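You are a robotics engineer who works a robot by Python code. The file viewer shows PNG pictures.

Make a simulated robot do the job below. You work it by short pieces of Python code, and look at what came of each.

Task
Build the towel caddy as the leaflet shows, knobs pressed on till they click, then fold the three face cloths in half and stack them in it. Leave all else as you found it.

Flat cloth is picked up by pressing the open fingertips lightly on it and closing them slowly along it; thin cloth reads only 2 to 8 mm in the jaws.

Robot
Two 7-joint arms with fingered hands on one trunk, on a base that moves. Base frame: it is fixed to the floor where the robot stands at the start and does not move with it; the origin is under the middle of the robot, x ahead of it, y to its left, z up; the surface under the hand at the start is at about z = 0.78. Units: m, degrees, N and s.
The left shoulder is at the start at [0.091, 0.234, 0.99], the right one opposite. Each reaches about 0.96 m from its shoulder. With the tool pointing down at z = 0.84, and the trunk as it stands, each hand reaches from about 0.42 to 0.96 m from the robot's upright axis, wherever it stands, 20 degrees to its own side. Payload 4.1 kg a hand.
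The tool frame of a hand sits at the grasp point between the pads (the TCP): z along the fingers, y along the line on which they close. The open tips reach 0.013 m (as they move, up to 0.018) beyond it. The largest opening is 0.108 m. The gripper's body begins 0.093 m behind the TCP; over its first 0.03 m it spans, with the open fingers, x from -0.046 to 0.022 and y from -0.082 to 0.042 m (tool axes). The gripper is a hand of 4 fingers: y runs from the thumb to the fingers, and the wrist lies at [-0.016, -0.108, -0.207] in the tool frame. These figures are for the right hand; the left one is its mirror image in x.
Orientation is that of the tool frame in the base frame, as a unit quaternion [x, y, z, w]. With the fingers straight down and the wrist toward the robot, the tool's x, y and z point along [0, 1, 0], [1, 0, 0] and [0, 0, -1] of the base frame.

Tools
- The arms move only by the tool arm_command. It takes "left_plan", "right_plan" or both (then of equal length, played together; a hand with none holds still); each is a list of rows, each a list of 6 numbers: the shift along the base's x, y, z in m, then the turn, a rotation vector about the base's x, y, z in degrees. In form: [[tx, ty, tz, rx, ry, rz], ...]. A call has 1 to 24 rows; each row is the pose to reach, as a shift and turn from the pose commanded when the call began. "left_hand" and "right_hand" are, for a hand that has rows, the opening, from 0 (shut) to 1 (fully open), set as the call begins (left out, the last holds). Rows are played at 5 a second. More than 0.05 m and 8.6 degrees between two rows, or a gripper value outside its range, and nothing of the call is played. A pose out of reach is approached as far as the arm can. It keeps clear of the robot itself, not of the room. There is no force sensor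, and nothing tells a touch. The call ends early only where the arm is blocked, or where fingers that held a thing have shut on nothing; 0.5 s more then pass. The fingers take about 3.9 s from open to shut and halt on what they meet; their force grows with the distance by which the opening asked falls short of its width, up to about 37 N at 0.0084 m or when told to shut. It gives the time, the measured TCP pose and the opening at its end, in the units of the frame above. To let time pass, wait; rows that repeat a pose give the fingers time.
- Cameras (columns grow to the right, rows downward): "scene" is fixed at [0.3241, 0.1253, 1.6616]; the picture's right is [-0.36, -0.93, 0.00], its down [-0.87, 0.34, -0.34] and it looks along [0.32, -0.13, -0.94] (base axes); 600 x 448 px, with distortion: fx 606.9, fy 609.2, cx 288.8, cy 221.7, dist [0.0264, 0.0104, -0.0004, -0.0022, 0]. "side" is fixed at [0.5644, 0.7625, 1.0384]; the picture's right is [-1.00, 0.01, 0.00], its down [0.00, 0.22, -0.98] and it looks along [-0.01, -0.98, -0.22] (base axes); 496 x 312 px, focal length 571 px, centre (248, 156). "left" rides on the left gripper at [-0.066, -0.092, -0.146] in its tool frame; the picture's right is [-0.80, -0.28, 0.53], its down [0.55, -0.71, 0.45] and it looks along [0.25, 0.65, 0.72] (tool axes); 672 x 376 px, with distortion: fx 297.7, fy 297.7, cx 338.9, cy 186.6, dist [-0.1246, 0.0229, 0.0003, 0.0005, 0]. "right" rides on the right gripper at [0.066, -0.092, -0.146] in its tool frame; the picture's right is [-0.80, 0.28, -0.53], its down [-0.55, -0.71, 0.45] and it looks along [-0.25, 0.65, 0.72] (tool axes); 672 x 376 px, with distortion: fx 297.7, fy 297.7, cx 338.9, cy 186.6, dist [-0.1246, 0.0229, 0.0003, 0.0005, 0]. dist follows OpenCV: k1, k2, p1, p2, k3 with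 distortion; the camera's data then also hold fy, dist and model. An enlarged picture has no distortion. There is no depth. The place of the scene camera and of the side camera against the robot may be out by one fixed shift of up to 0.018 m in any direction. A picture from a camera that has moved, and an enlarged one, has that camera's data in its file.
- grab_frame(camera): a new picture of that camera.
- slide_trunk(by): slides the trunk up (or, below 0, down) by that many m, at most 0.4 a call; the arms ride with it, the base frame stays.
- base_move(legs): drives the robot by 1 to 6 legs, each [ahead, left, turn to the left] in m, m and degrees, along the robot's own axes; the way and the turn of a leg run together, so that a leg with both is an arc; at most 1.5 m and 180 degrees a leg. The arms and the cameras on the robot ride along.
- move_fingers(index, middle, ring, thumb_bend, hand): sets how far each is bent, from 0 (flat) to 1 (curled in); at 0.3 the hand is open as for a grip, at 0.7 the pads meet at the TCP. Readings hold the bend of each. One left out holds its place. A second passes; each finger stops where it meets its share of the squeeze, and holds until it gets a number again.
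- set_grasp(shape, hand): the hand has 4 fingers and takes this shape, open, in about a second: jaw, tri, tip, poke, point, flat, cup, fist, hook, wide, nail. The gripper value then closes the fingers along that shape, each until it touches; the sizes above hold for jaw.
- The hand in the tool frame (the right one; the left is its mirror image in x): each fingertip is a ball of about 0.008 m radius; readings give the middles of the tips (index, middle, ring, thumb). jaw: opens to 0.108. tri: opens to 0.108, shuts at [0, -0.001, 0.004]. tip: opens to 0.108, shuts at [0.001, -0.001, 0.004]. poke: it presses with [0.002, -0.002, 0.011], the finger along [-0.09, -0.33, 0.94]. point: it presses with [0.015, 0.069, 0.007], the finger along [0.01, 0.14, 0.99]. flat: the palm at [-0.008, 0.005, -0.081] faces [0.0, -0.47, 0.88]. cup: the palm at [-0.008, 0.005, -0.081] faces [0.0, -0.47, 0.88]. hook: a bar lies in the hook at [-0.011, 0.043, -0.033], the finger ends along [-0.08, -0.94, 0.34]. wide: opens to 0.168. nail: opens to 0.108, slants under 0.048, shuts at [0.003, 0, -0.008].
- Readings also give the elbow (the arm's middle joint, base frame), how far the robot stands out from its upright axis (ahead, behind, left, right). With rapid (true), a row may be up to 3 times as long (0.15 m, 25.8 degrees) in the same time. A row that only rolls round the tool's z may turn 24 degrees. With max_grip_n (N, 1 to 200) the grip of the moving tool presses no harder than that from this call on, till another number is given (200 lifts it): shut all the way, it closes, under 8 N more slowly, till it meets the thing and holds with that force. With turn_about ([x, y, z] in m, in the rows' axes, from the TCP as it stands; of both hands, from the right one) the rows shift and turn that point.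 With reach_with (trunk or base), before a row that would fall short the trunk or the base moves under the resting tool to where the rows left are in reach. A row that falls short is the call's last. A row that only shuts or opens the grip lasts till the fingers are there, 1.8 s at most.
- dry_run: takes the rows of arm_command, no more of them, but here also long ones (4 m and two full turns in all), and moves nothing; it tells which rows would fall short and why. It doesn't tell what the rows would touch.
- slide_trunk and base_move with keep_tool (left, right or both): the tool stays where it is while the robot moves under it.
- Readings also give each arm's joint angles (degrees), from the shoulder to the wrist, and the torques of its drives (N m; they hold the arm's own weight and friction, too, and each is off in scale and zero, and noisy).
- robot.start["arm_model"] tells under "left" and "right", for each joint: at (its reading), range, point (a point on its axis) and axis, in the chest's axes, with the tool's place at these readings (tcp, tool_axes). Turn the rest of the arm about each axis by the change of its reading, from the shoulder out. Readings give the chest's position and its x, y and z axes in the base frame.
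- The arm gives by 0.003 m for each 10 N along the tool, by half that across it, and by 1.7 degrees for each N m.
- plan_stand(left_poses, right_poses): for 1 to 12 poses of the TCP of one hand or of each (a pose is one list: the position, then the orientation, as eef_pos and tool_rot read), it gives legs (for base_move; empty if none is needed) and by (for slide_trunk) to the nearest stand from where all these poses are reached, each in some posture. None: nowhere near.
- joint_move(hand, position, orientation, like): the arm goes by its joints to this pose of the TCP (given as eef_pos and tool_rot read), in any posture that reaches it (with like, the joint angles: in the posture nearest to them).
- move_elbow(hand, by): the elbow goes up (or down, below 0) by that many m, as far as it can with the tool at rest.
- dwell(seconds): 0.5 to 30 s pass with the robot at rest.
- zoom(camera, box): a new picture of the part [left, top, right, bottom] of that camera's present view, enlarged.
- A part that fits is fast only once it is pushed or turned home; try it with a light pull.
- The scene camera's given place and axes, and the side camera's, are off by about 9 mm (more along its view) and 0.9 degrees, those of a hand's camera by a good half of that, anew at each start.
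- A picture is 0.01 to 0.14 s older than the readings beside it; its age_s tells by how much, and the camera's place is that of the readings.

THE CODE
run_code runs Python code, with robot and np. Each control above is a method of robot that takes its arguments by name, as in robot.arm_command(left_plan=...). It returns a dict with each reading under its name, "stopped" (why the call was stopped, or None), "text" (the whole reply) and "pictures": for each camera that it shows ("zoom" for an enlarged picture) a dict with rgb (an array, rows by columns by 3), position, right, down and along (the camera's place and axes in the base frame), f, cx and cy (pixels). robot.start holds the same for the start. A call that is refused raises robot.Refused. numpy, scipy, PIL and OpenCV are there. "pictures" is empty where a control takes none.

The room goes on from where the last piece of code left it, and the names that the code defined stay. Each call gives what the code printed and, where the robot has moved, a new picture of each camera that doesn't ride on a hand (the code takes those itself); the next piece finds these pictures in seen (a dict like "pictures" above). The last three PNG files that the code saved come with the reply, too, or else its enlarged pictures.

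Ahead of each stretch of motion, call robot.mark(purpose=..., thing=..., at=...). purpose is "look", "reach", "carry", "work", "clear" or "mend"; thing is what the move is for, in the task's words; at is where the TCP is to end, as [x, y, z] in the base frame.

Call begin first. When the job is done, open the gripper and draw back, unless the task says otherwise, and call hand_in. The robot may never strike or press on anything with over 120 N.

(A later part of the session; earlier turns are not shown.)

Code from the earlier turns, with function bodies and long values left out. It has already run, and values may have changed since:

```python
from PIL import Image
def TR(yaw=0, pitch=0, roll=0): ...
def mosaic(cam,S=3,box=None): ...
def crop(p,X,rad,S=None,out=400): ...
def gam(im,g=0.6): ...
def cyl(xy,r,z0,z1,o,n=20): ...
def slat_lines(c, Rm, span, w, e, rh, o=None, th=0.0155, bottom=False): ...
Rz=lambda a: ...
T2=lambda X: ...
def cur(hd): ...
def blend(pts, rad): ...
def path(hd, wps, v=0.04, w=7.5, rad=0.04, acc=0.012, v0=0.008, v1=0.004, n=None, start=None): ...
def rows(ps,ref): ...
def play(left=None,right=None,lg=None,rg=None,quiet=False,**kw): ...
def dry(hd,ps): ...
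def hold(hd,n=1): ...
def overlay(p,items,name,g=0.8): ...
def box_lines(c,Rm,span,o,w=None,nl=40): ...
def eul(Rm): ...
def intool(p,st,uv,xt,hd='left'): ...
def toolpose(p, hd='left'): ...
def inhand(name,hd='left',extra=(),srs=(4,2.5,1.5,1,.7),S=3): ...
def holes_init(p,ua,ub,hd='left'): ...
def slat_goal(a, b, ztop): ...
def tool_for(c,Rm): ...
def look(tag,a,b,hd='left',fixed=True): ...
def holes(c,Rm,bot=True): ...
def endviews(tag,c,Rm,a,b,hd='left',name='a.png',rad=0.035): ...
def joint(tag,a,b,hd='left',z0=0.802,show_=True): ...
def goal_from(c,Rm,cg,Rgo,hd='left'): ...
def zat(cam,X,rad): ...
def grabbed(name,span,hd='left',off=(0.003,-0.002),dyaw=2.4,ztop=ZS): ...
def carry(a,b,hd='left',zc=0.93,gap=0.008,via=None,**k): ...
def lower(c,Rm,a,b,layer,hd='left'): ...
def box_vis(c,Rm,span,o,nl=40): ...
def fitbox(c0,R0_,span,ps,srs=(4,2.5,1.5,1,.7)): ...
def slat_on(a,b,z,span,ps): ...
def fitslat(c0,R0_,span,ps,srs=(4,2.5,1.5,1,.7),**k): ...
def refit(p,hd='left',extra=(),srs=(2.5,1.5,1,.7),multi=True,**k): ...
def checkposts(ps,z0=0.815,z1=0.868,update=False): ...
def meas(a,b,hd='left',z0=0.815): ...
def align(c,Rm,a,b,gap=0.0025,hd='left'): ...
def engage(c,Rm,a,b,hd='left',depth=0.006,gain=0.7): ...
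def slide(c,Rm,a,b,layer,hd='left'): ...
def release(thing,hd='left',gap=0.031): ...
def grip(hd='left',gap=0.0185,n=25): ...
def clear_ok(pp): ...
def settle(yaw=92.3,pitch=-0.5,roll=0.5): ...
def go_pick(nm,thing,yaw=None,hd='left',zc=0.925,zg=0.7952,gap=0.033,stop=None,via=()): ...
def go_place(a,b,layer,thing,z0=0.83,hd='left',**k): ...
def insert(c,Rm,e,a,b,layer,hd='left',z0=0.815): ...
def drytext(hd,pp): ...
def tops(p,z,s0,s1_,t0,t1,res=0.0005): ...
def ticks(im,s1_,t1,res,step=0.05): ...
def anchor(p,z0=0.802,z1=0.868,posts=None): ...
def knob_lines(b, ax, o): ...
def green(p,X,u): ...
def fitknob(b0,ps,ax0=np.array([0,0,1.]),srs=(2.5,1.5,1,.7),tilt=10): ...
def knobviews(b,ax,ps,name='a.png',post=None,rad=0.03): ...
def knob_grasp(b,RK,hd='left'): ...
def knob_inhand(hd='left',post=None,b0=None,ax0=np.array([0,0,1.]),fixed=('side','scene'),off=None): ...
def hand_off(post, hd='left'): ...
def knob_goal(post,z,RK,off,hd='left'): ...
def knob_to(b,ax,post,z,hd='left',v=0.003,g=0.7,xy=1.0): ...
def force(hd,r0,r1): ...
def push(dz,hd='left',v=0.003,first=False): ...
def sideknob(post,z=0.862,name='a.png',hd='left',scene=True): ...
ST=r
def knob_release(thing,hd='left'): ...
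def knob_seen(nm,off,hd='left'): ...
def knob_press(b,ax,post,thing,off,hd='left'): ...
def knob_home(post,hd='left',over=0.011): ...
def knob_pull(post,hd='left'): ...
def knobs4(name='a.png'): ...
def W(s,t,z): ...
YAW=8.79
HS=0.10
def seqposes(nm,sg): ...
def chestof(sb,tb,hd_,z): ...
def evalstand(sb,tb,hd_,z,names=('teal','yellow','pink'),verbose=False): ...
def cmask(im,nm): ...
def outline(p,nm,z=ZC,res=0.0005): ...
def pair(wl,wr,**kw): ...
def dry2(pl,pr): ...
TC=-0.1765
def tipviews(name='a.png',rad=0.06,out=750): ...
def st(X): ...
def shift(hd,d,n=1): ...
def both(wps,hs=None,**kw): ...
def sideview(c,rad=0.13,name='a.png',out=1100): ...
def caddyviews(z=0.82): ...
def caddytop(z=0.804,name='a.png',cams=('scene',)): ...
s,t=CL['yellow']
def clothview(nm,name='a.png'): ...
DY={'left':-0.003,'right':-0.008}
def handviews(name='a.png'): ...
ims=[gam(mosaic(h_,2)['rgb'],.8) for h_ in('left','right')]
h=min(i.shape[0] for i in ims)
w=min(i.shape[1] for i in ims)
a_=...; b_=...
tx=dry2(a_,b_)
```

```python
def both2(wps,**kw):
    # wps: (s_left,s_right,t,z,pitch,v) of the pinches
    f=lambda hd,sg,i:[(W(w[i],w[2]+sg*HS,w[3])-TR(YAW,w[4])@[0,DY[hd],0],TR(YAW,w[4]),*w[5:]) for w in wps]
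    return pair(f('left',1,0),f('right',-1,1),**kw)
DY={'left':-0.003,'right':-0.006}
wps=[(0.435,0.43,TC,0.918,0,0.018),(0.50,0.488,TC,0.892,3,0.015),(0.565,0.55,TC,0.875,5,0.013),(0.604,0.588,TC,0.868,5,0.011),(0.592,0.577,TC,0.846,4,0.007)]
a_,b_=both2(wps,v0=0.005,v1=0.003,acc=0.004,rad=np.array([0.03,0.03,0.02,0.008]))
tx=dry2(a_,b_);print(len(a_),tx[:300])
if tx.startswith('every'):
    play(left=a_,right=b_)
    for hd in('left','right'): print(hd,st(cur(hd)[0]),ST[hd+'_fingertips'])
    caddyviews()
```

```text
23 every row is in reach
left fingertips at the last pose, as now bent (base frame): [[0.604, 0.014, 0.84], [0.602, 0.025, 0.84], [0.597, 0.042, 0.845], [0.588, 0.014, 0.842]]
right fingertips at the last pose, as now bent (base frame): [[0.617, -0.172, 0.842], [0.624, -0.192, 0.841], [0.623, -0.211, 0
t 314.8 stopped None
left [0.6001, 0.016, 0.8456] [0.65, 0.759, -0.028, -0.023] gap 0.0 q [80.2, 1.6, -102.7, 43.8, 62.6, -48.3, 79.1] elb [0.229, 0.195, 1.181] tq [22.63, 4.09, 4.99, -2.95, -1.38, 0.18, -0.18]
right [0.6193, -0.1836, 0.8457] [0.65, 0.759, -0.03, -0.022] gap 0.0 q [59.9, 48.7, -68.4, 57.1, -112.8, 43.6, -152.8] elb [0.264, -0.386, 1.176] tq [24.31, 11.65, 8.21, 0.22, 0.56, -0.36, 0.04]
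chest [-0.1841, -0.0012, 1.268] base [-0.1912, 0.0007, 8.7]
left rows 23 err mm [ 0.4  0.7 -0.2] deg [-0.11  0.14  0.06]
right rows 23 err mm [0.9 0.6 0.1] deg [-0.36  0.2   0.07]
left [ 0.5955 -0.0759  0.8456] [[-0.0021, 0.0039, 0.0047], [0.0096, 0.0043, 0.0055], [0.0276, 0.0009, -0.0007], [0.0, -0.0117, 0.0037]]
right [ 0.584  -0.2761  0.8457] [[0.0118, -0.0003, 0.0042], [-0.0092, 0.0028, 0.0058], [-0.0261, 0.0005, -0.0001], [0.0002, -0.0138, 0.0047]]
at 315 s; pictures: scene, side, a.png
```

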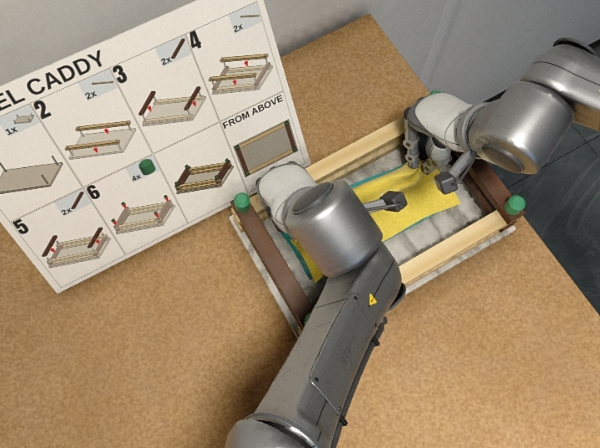

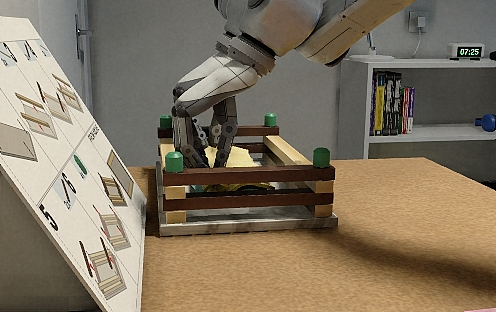

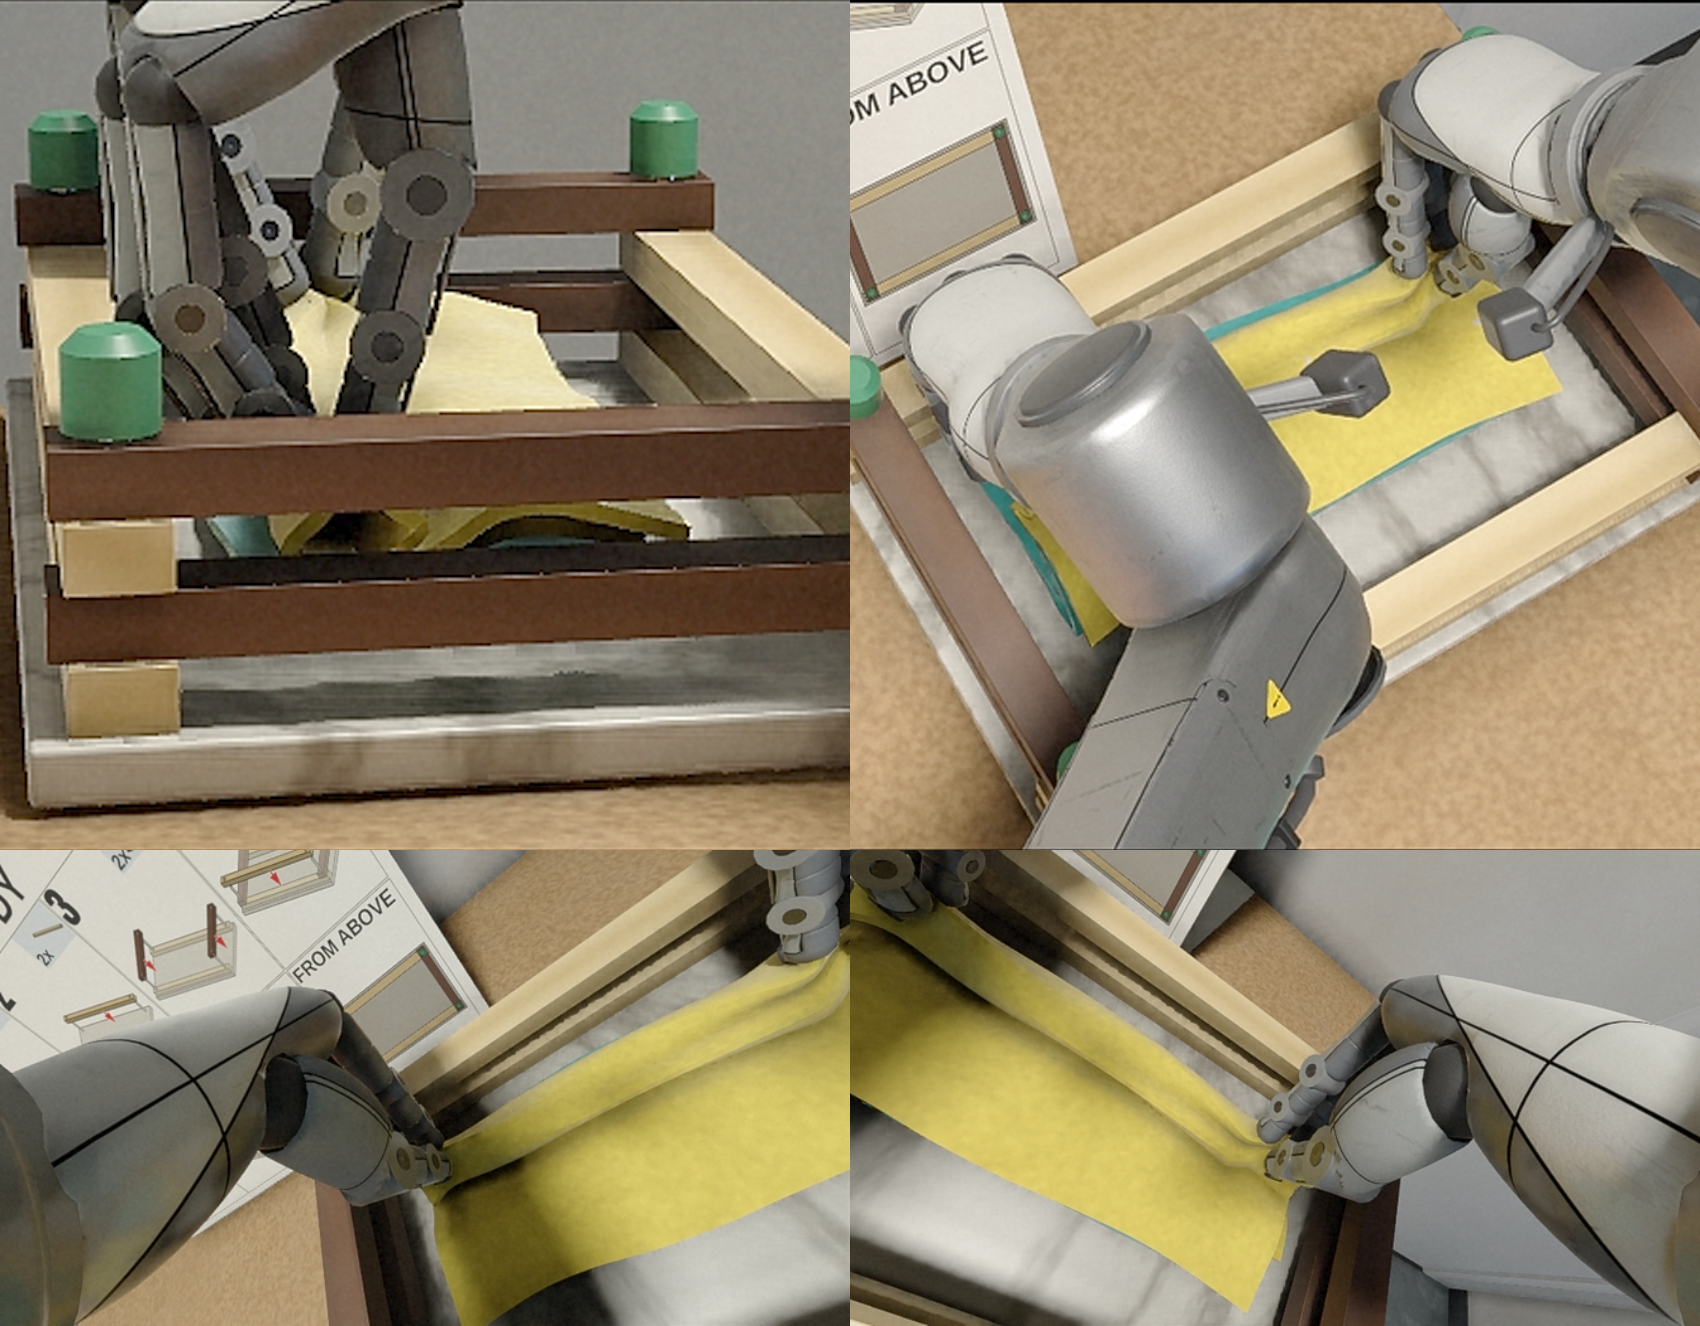

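```python
caddytop(z=0.81,cams=('scene','left','right'))
c=W(0.555,-0.055,0.815);q=crop(zat('side',c,0.06),c,0.085,out=1300);i1=gam(q['rgb'],.55)[400:900]
c=W(0.535,-0.055,0.81);q=crop(zat('scene',c,0.06),c,0.06,out=650);i2=gam(q['rgb'],.7)
c=W(0.53,-0.29,0.815);q=crop(zat('right',c,0.06),c,0.06,out=650);i3=gam(q['rgb'],.7)
Image.fromarray(np.vstack([i1,np.hstack([i2,i3])])).save('b.png')
```

```text
at 315 s; pictures: a.png, b.png
```

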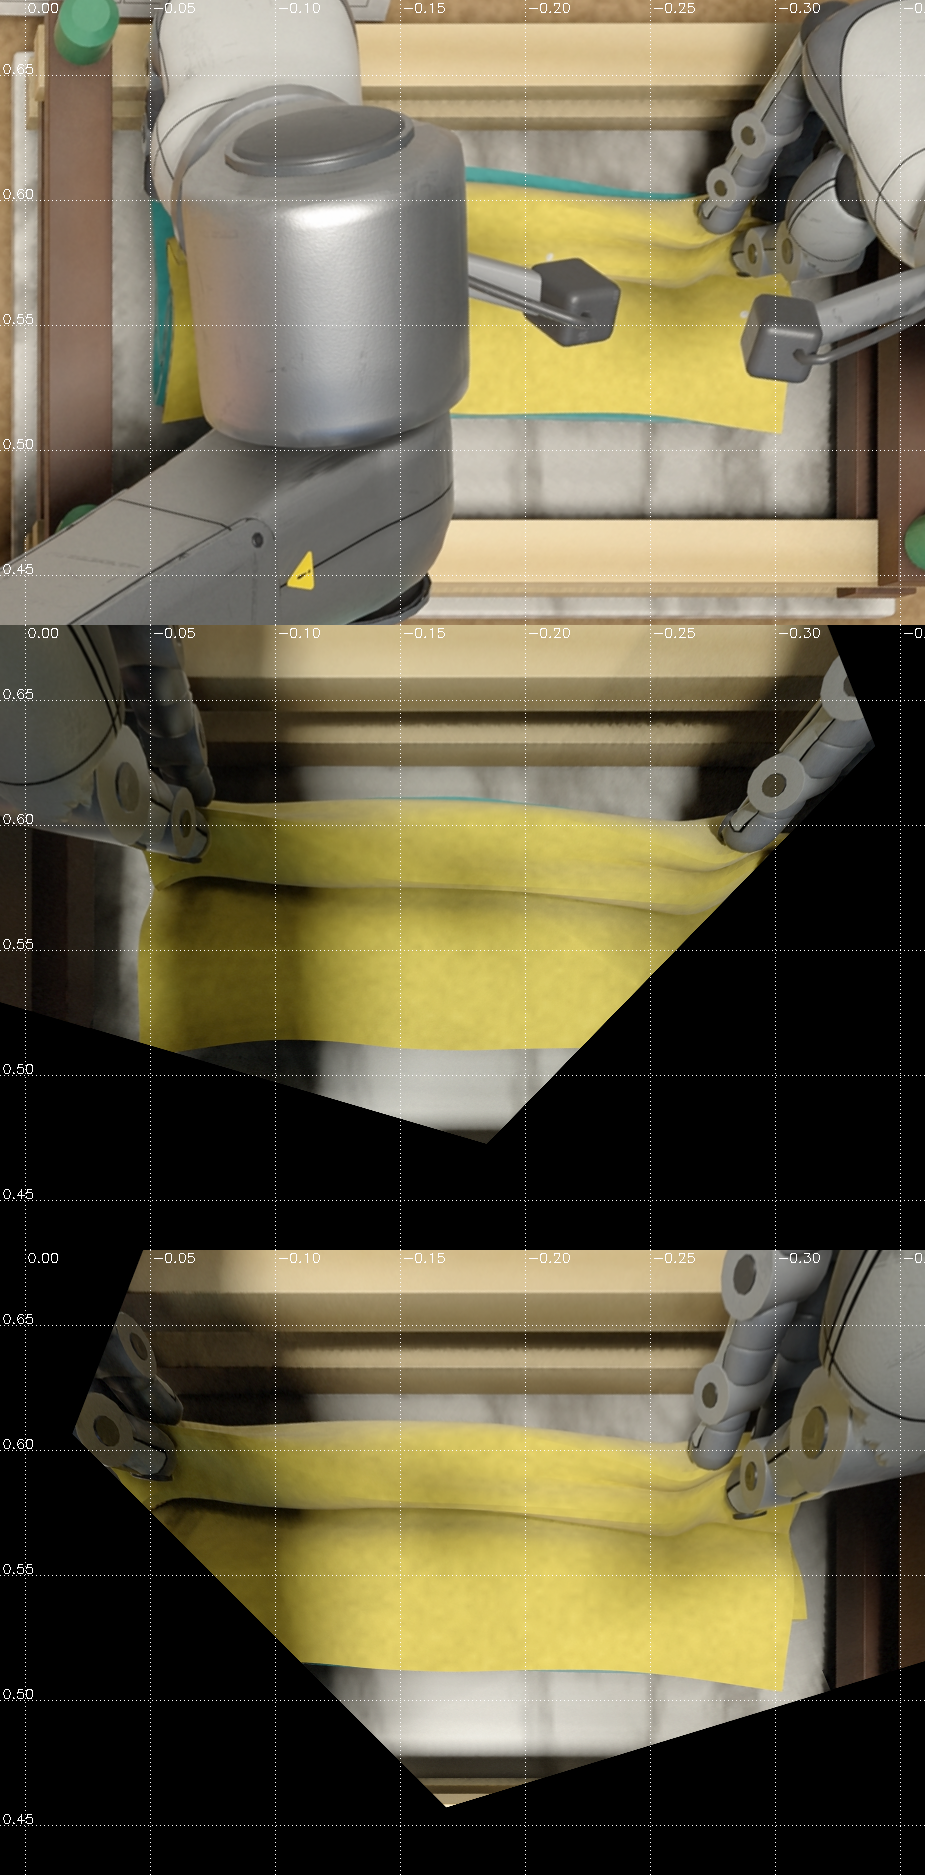

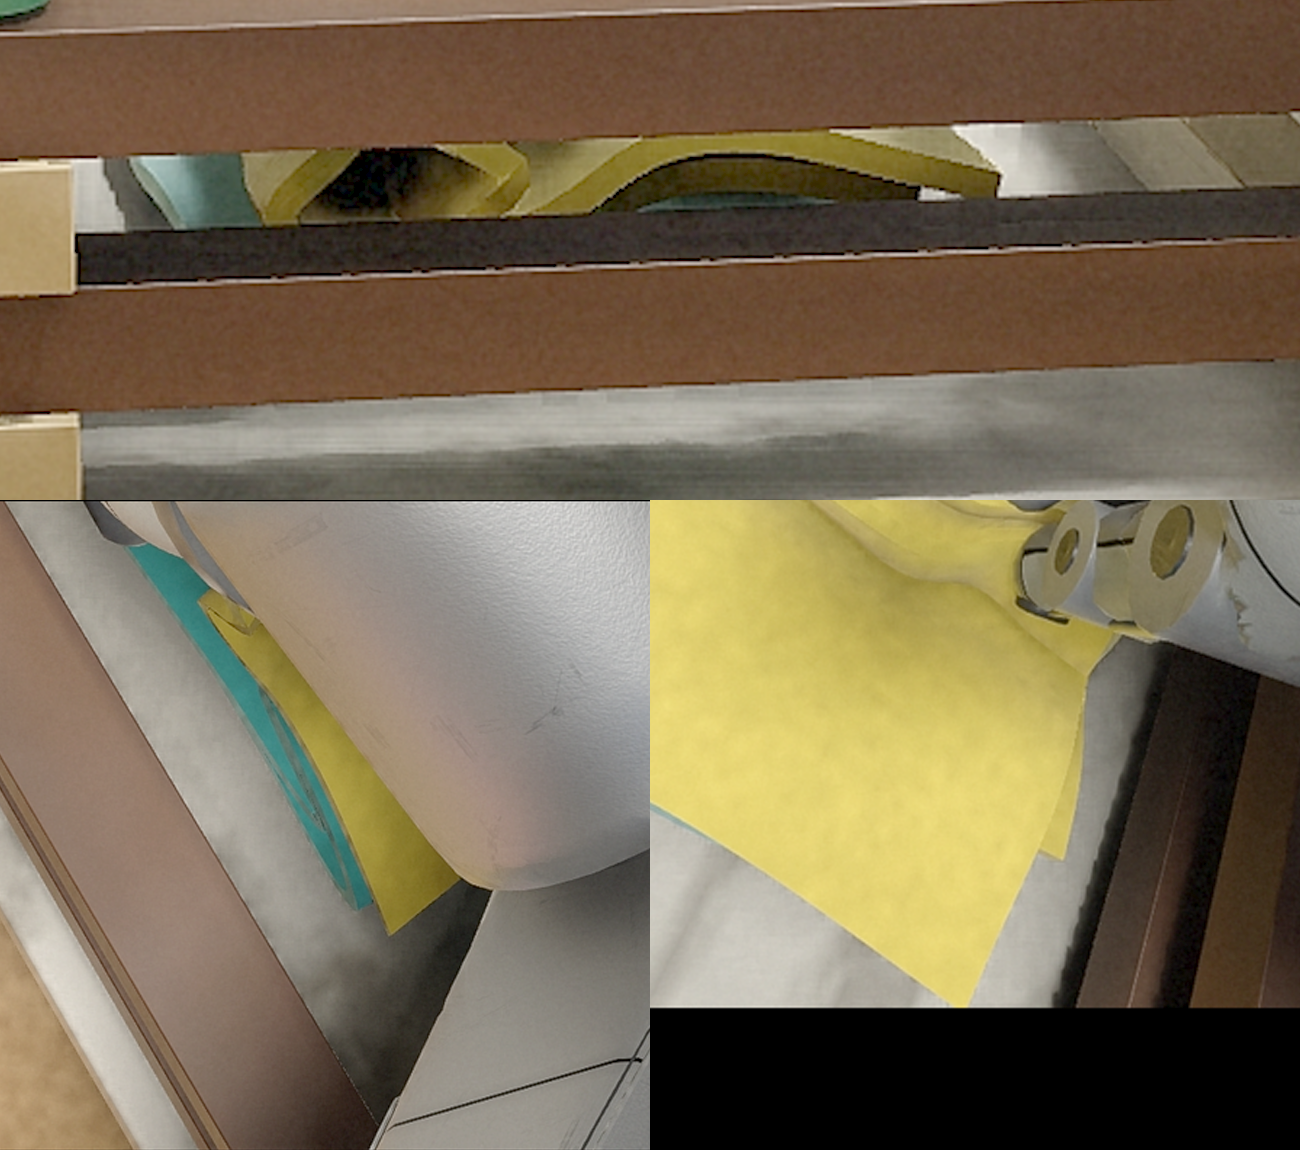

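```python
robot.mark(purpose='mend',thing='yellow face cloth',at=list(map(float,W(0.52,TC-HS,0.845))))
wps=[(0.565,0.555,TC,0.882,0,0.012),(0.518,0.515,TC,0.915,-4,0.012),(0.505,0.505,TC,0.94,-6,0.012),(0.52,0.52,TC,0.985,-8,0.015)]
a_,b_=both2(wps,v0=0.004,v1=0.004,acc=0.004,rad=0.02)
tx=dry2(a_,b_);print(len(a_),tx[:100])
if tx.startswith('every'):
    play(left=a_,right=b_)
    for hd in('left','right'): print(hd,st(cur(hd)[0]),ST[hd+'_fingertips'])
    caddyviews(0.86)
```

```text
16 every row is in reach
left fingertips at the last pose, as now bent (base frame): [[0.533, 0.003, 0.
t 318.6 stopped None
left [0.527, 0.0046, 0.9864] [0.649, 0.757, 0.055, 0.044] gap 0.0 q [92.4, 20.1, -102.5, 90.2, 43.1, -67.4, 109.6] elb [0.245, 0.29, 1.297] tq [20.92, 4.61, 7.65, -1.73, -1.4, -0.35, -0.07]
right [0.5616, -0.1934, 0.9854] [0.648, 0.758, 0.054, 0.043] gap 0.0 q [62.0, 68.1, -64.7, 92.8, -127.4, 49.6, -128.3] elb [0.216, -0.479, 1.257] tq [20.46, 12.49, 10.36, -0.03, 0.15, -0.34, 0.06]
chest [-0.1846, -0.0014, 1.2698] base [-0.1912, 0.0007, 8.7]
left rows 16 err mm [-1.5  0.3  1. ] deg [ 0.28 -0.03  0.01]
right rows 16 err mm [-0.4 -0.5 -0.4] deg [0.26 0.13 0.18]
left [ 0.5215 -0.076   0.9864] [[-0.0021, 0.0039, 0.0047], [0.0096, 0.0043, 0.0055], [0.0276, 0.0009, -0.0007], [0.0, -0.0117, 0.0037]]
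right [ 0.5254 -0.2769  0.9854] [[0.0118, -0.0003, 0.0042], [-0.0086, 0.0043, 0.0059], [-0.0261, 0.0005, -0.0001], [0.0002, -0.0138, 0.0047]]
at 319 s; pictures: scene, side, a.png
```

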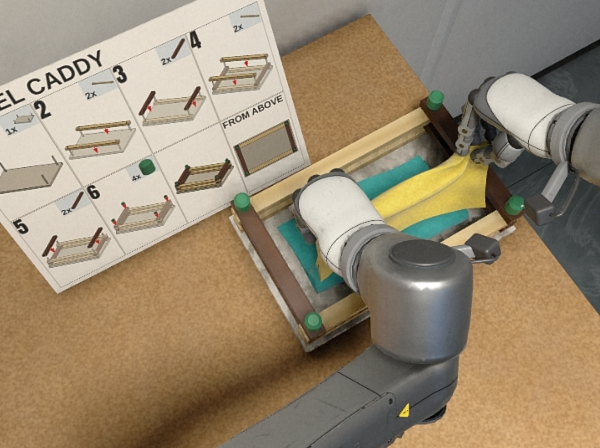

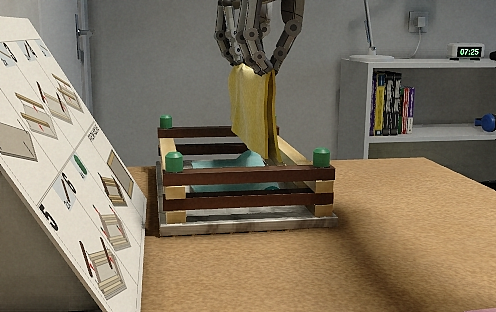

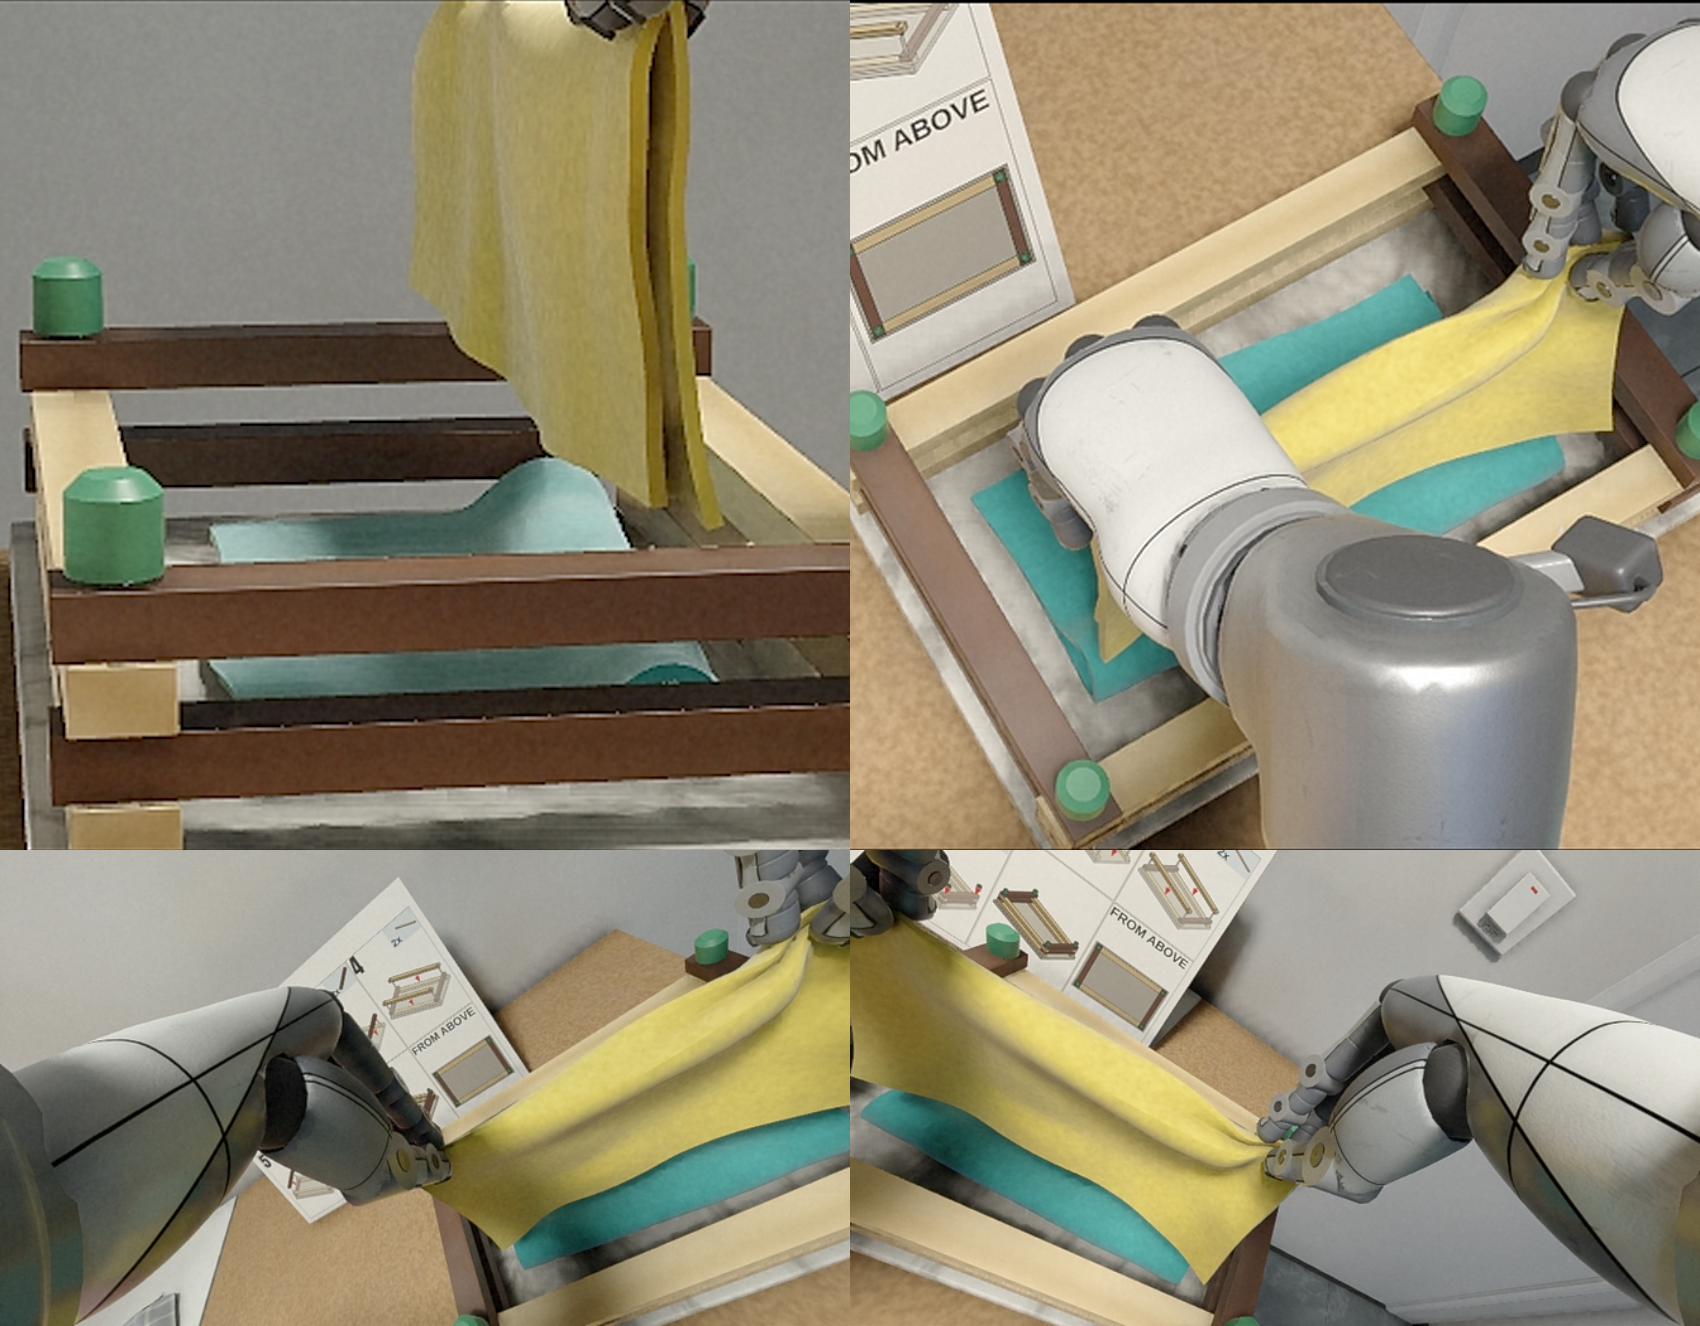

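```python
caddytop(z=0.805,cams=('scene',))
c=W(0.52,TC,0.90)
ims=[]
for cam,rad in(('side',0.10),('scene',0.16)):
    q=crop(zat(cam,c,rad),c,rad,out=850);ims.append(q)
    # rulers: vertical lines at the two ends, ticks each cm below the TCP
    q['rgb']=gam(q['rgb'],.7)
Image.fromarray(np.hstack([q['rgb'] for q in ims])).save('b.png');QQ=ims
```

```text
at 321 s; pictures: a.png, b.png
```

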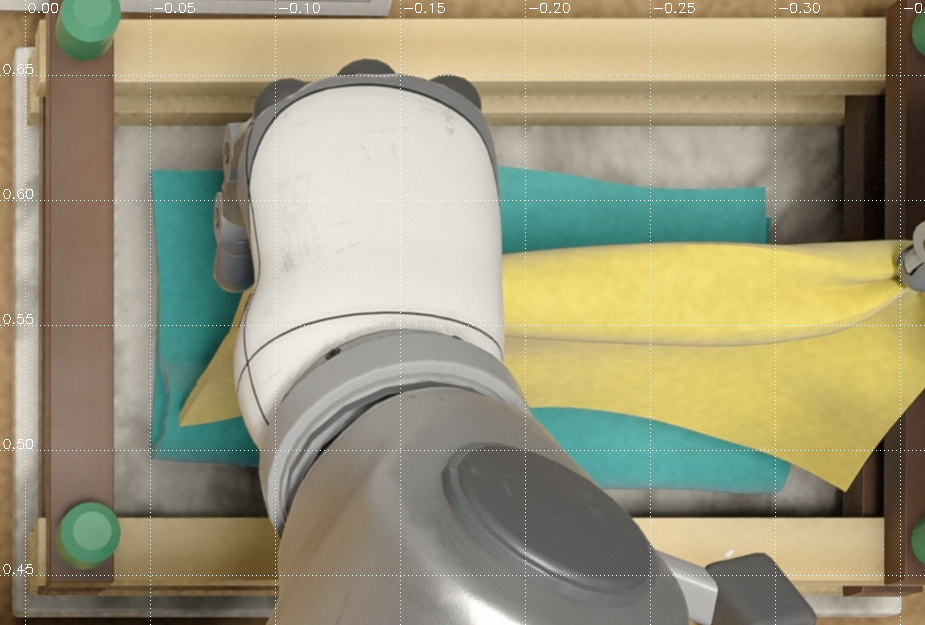

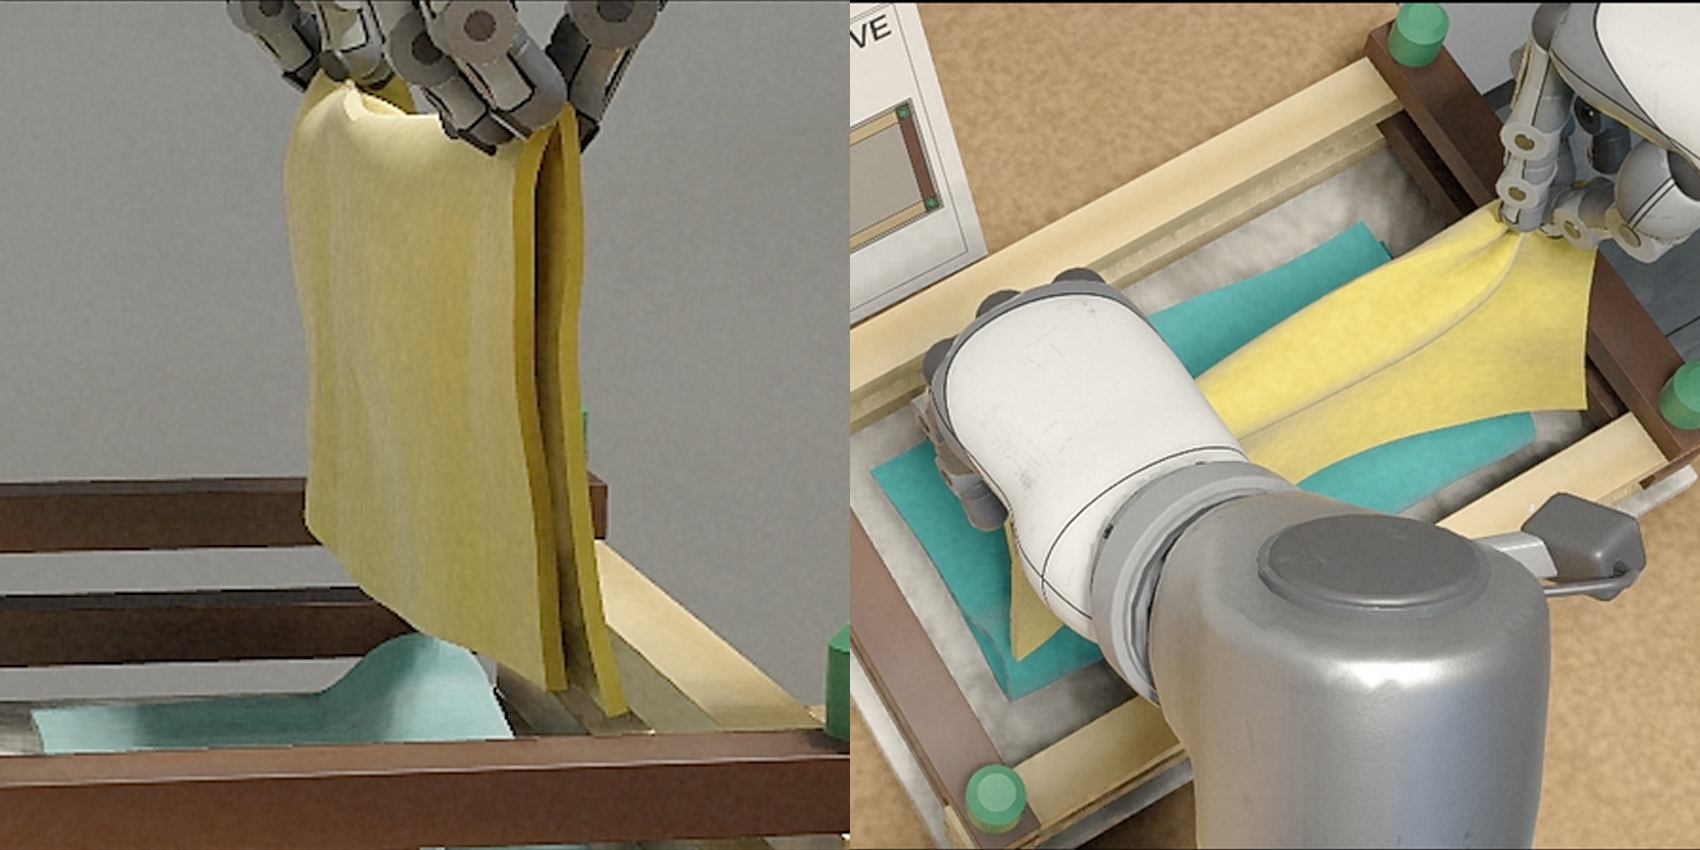

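```python
robot.mark(purpose='carry',thing='yellow face cloth',at=list(map(float,W(0.519,TC-HS,0.85))))
wps=[(0.60,0.60,TC,0.99,-10,0.024),(0.68,0.685,TC,0.985,-10,0.022),(0.672,0.677,TC,0.938,-10,0.012),(0.62,0.625,TC,0.905,-14,0.012),(0.575,0.583,TC,0.888,-18,0.012),(0.53,0.54,TC,0.874,-18,0.011),(0.509,0.518,TC,0.864,-16,0.008),(0.504,0.513,TC,0.848,-15,0.006)]
a_,b_=both2(wps,v0=0.005,v1=0.003,acc=0.004,rad=np.array([.03,.02,.025,.025,.02,.015,.008]))
tx=dry2(a_,b_);print(len(a_),tx[:100])
if tx.startswith('every'):
    play(left=a_,right=b_)
    for hd in('left','right'): print(hd,st(cur(hd)[0]),ST[hd+'_fingertips'])
    caddyviews()
    caddytop(z=0.812,name='b.png')
```

```text
33 every row is in reach
left fingertips at the last pose, as now bent (base frame): [[0.519, 0.0, 0.84
t 329.3 stopped None
left [0.5133, 0.0011, 0.847] [0.645, 0.753, 0.099, 0.086] gap 0.0 q [78.2, 12.5, -110.0, 80.1, 22.2, -66.6, 120.7] elb [0.232, 0.271, 1.183] tq [20.89, 2.53, 7.36, 0.92, -1.25, -0.18, -0.13]
right [0.555, -0.1939, 0.8495] [0.645, 0.752, 0.098, 0.088] gap 0.0 q [46.2, 59.8, -60.4, 91.1, -155.5, 42.5, -114.4] elb [0.199, -0.469, 1.158] tq [20.02, 11.91, 9.62, 2.28, 0.15, -0.4, 0.15]
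chest [-0.1849, -0.0015, 1.2679] base [-0.1912, 0.0007, 8.7]
left rows 33 err mm [ 0.7 -0.8 -1.8] deg [-0.09 -0.08  0.03]
right rows 33 err mm [ 0.   0.1 -0.1] deg [-0.31 -0.19 -0.08]
left [ 0.5074 -0.0774  0.847 ] [[-0.0021, 0.0039, 0.0047], [0.0096, 0.0043, 0.0055], [0.0276, 0.0009, -0.0007], [0.0, -0.0117, 0.0037]]
right [ 0.5189 -0.2764  0.8495] [[0.0093, 0.0026, 0.0053], [-0.0102, 0.0038, 0.0042], [-0.0269, 0.0044, 0.0013], [0.0008, -0.0081, 0.002]]
at 329 s; pictures: scene, side, a.png, b.png
```

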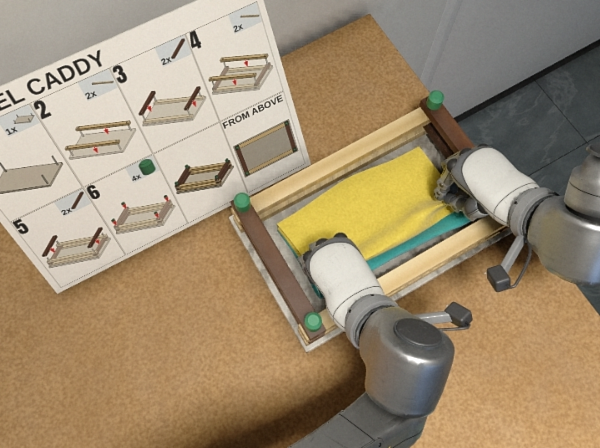

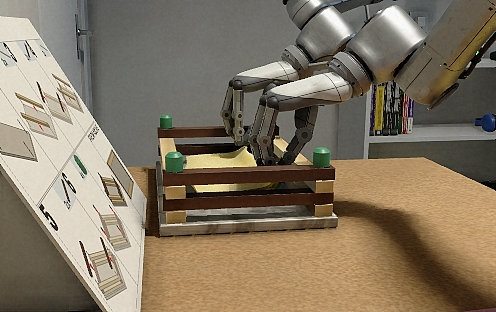

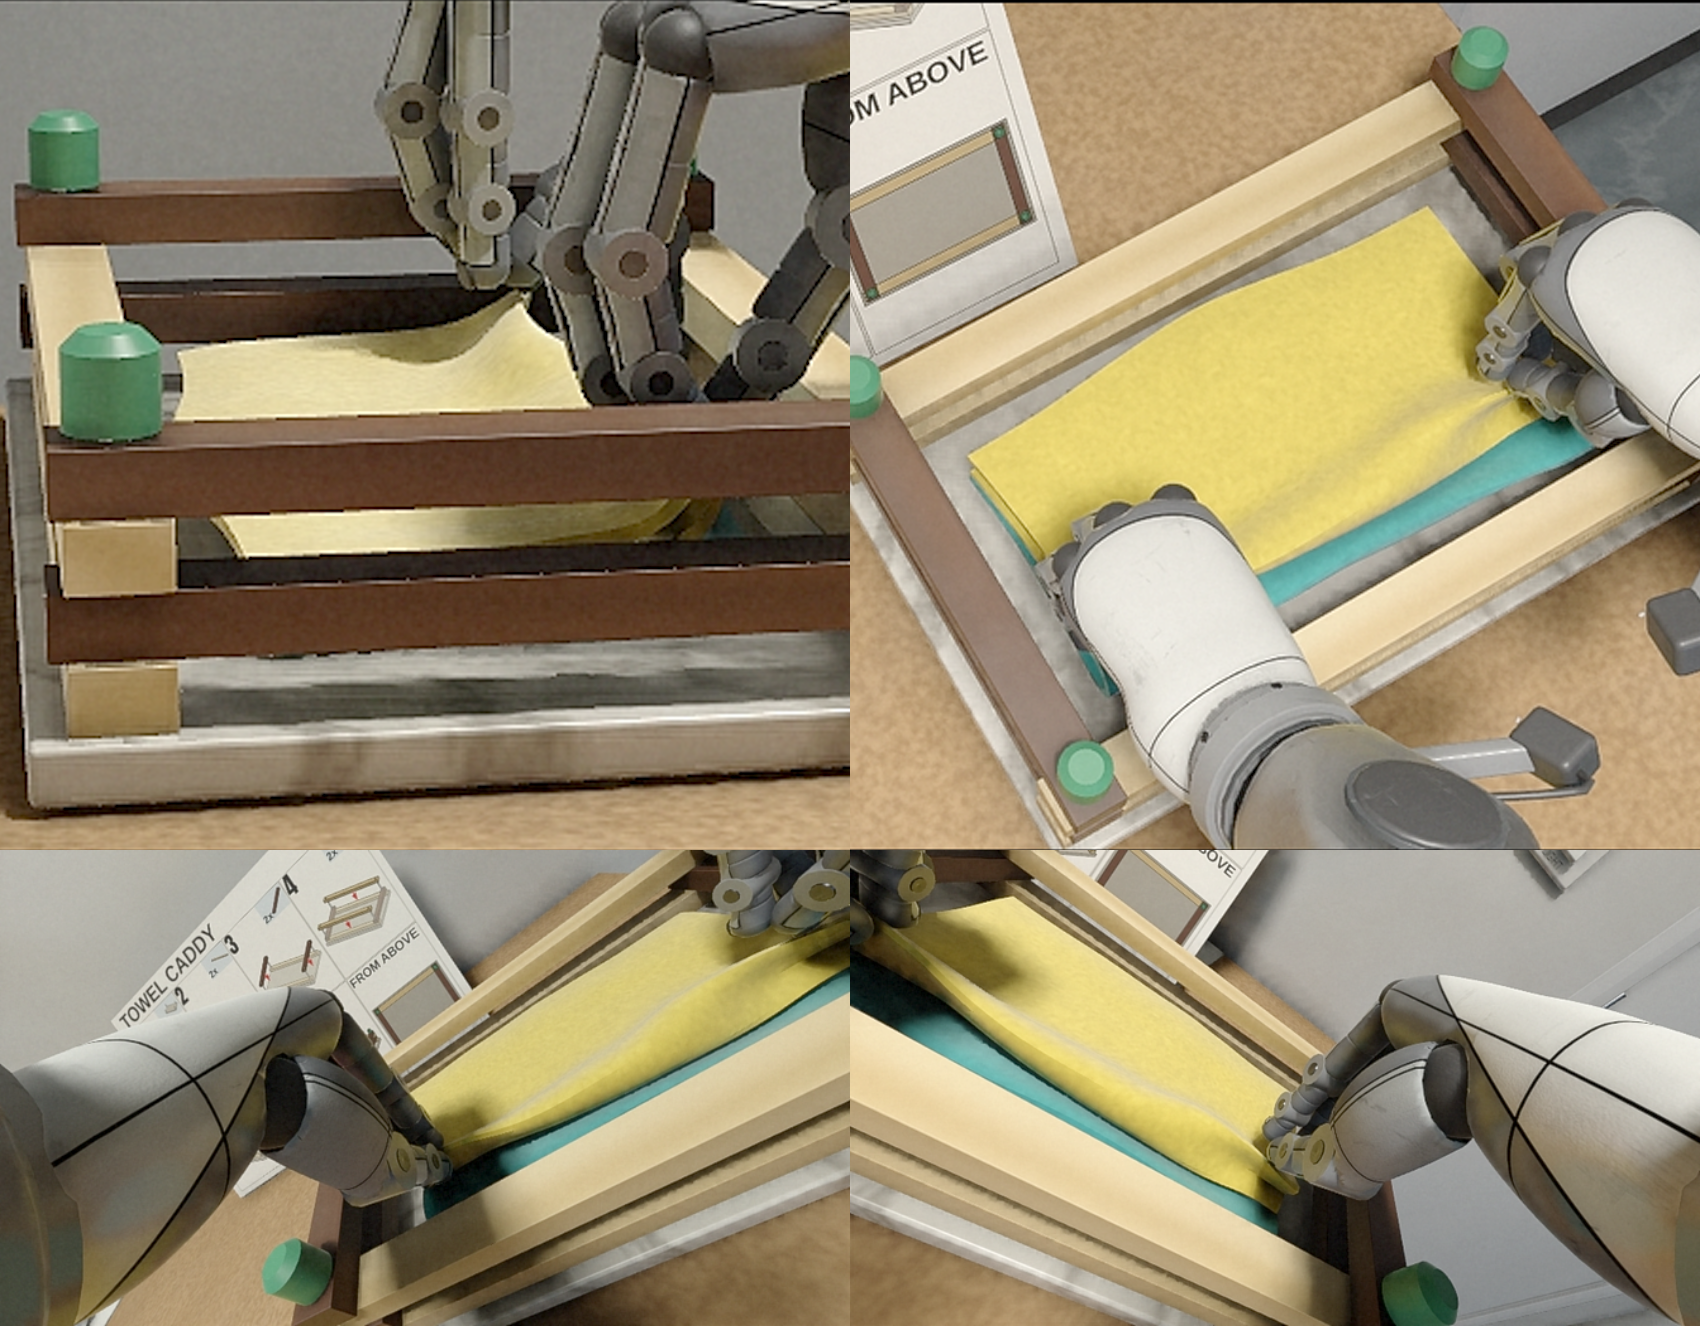

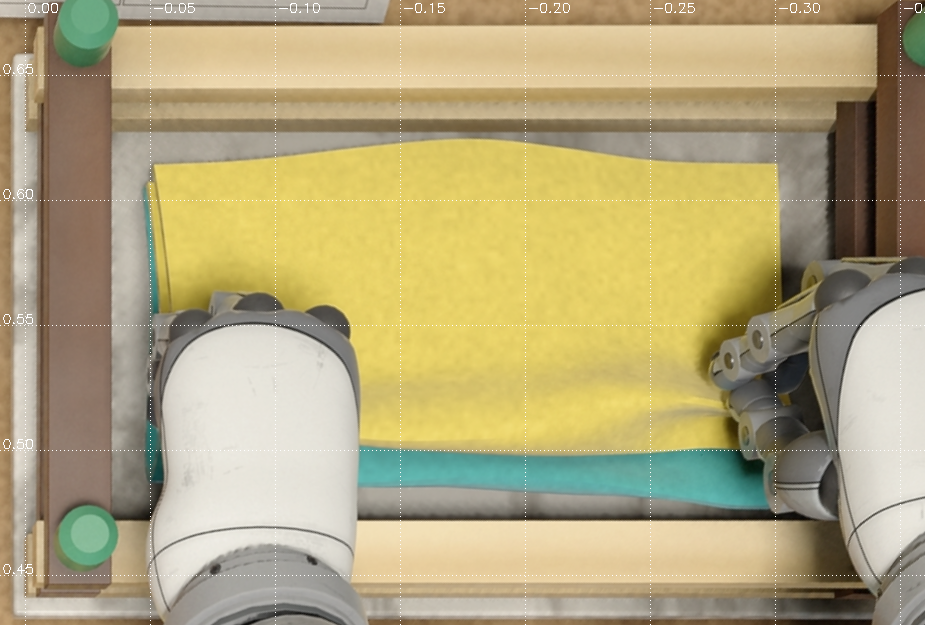

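```python
robot.mark(purpose='clear',thing='yellow face cloth',at=list(map(float,W(0.50,TC-HS,0.91))))
play(left=hold('left',1),right=hold('right',1),lg=0.02/0.108,rg=0.02/0.108)
a_=path('left',[(W(0.505,TC+HS,0.865),TR(YAW,-14),0.008),(W(0.49,TC+HS,0.915),TR(YAW,-8),0.02)],v0=0.004,rad=0.015,n=6)
b_=path('right',[(W(0.516,TC-HS,0.865),TR(YAW,-14),0.008),(W(0.49,TC-HS,0.915),TR(YAW,-8),0.02)],v0=0.004,rad=0.015,n=6)
play(left=a_,right=b_)
caddyviews()
caddytop(z=0.812,name='b.png')
```

```text
t 330.4 stopped None
left [0.5134, 0.0011, 0.8475] [0.645, 0.753, 0.099, 0.086] gap 0.0222 q [78.2, 12.5, -110.0, 80.2, 22.2, -66.7, 120.7] elb [0.232, 0.271, 1.183] tq [20.29, 2.42, 7.38, 0.59, -1.3, -0.12, -0.05]
right [0.5549, -0.1939, 0.8496] [0.645, 0.752, 0.098, 0.088] gap 0.0189 q [46.2, 59.8, -60.4, 91.1, -155.5, 42.5, -114.4] elb [0.199, -0.469, 1.158] tq [20.0, 12.02, 9.81, 2.56, 0.15, -0.39, 0.13]
chest [-0.185, -0.0014, 1.2679] base [-0.1912, 0.0007, 8.7]
left rows 1 err mm [0.1 0.  0.5] deg [0. 0. 0.]
right rows 1 err mm [-0.1  0.   0.1] deg [0. 0. 0.]
t 332.2 stopped None
left [0.4959, -0.0012, 0.9147] [0.649, 0.757, 0.051, 0.046] gap 0.0221 q [85.8, 17.8, -104.9, 91.0, 35.4, -68.9, 115.1] elb [0.243, 0.289, 1.243] tq [20.98, 2.96, 7.8, 0.17, -1.52, 0.01, -0.06]
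right [0.5264, -0.1982, 0.9151] [0.651, 0.756, 0.055, 0.044] gap 0.0187 q [52.9, 67.0, -62.1, 97.7, -138.1, 49.0, -121.2] elb [0.199, -0.489, 1.212] tq [20.08, 11.25, 10.05, 1.2, 0.32, -0.55, 0.14]
chest [-0.1849, -0.0015, 1.266] base [-0.1912, 0.0007, 8.7]
left rows 6 err mm [-0.  -0.5 -0.3] deg [-0.21  0.09 -0.02]
right rows 6 err mm [-0.1  0.2  0.1] deg [ 0.3  -0.03 -0.23]
at 332 s; pictures: scene, side, a.png, b.png
```

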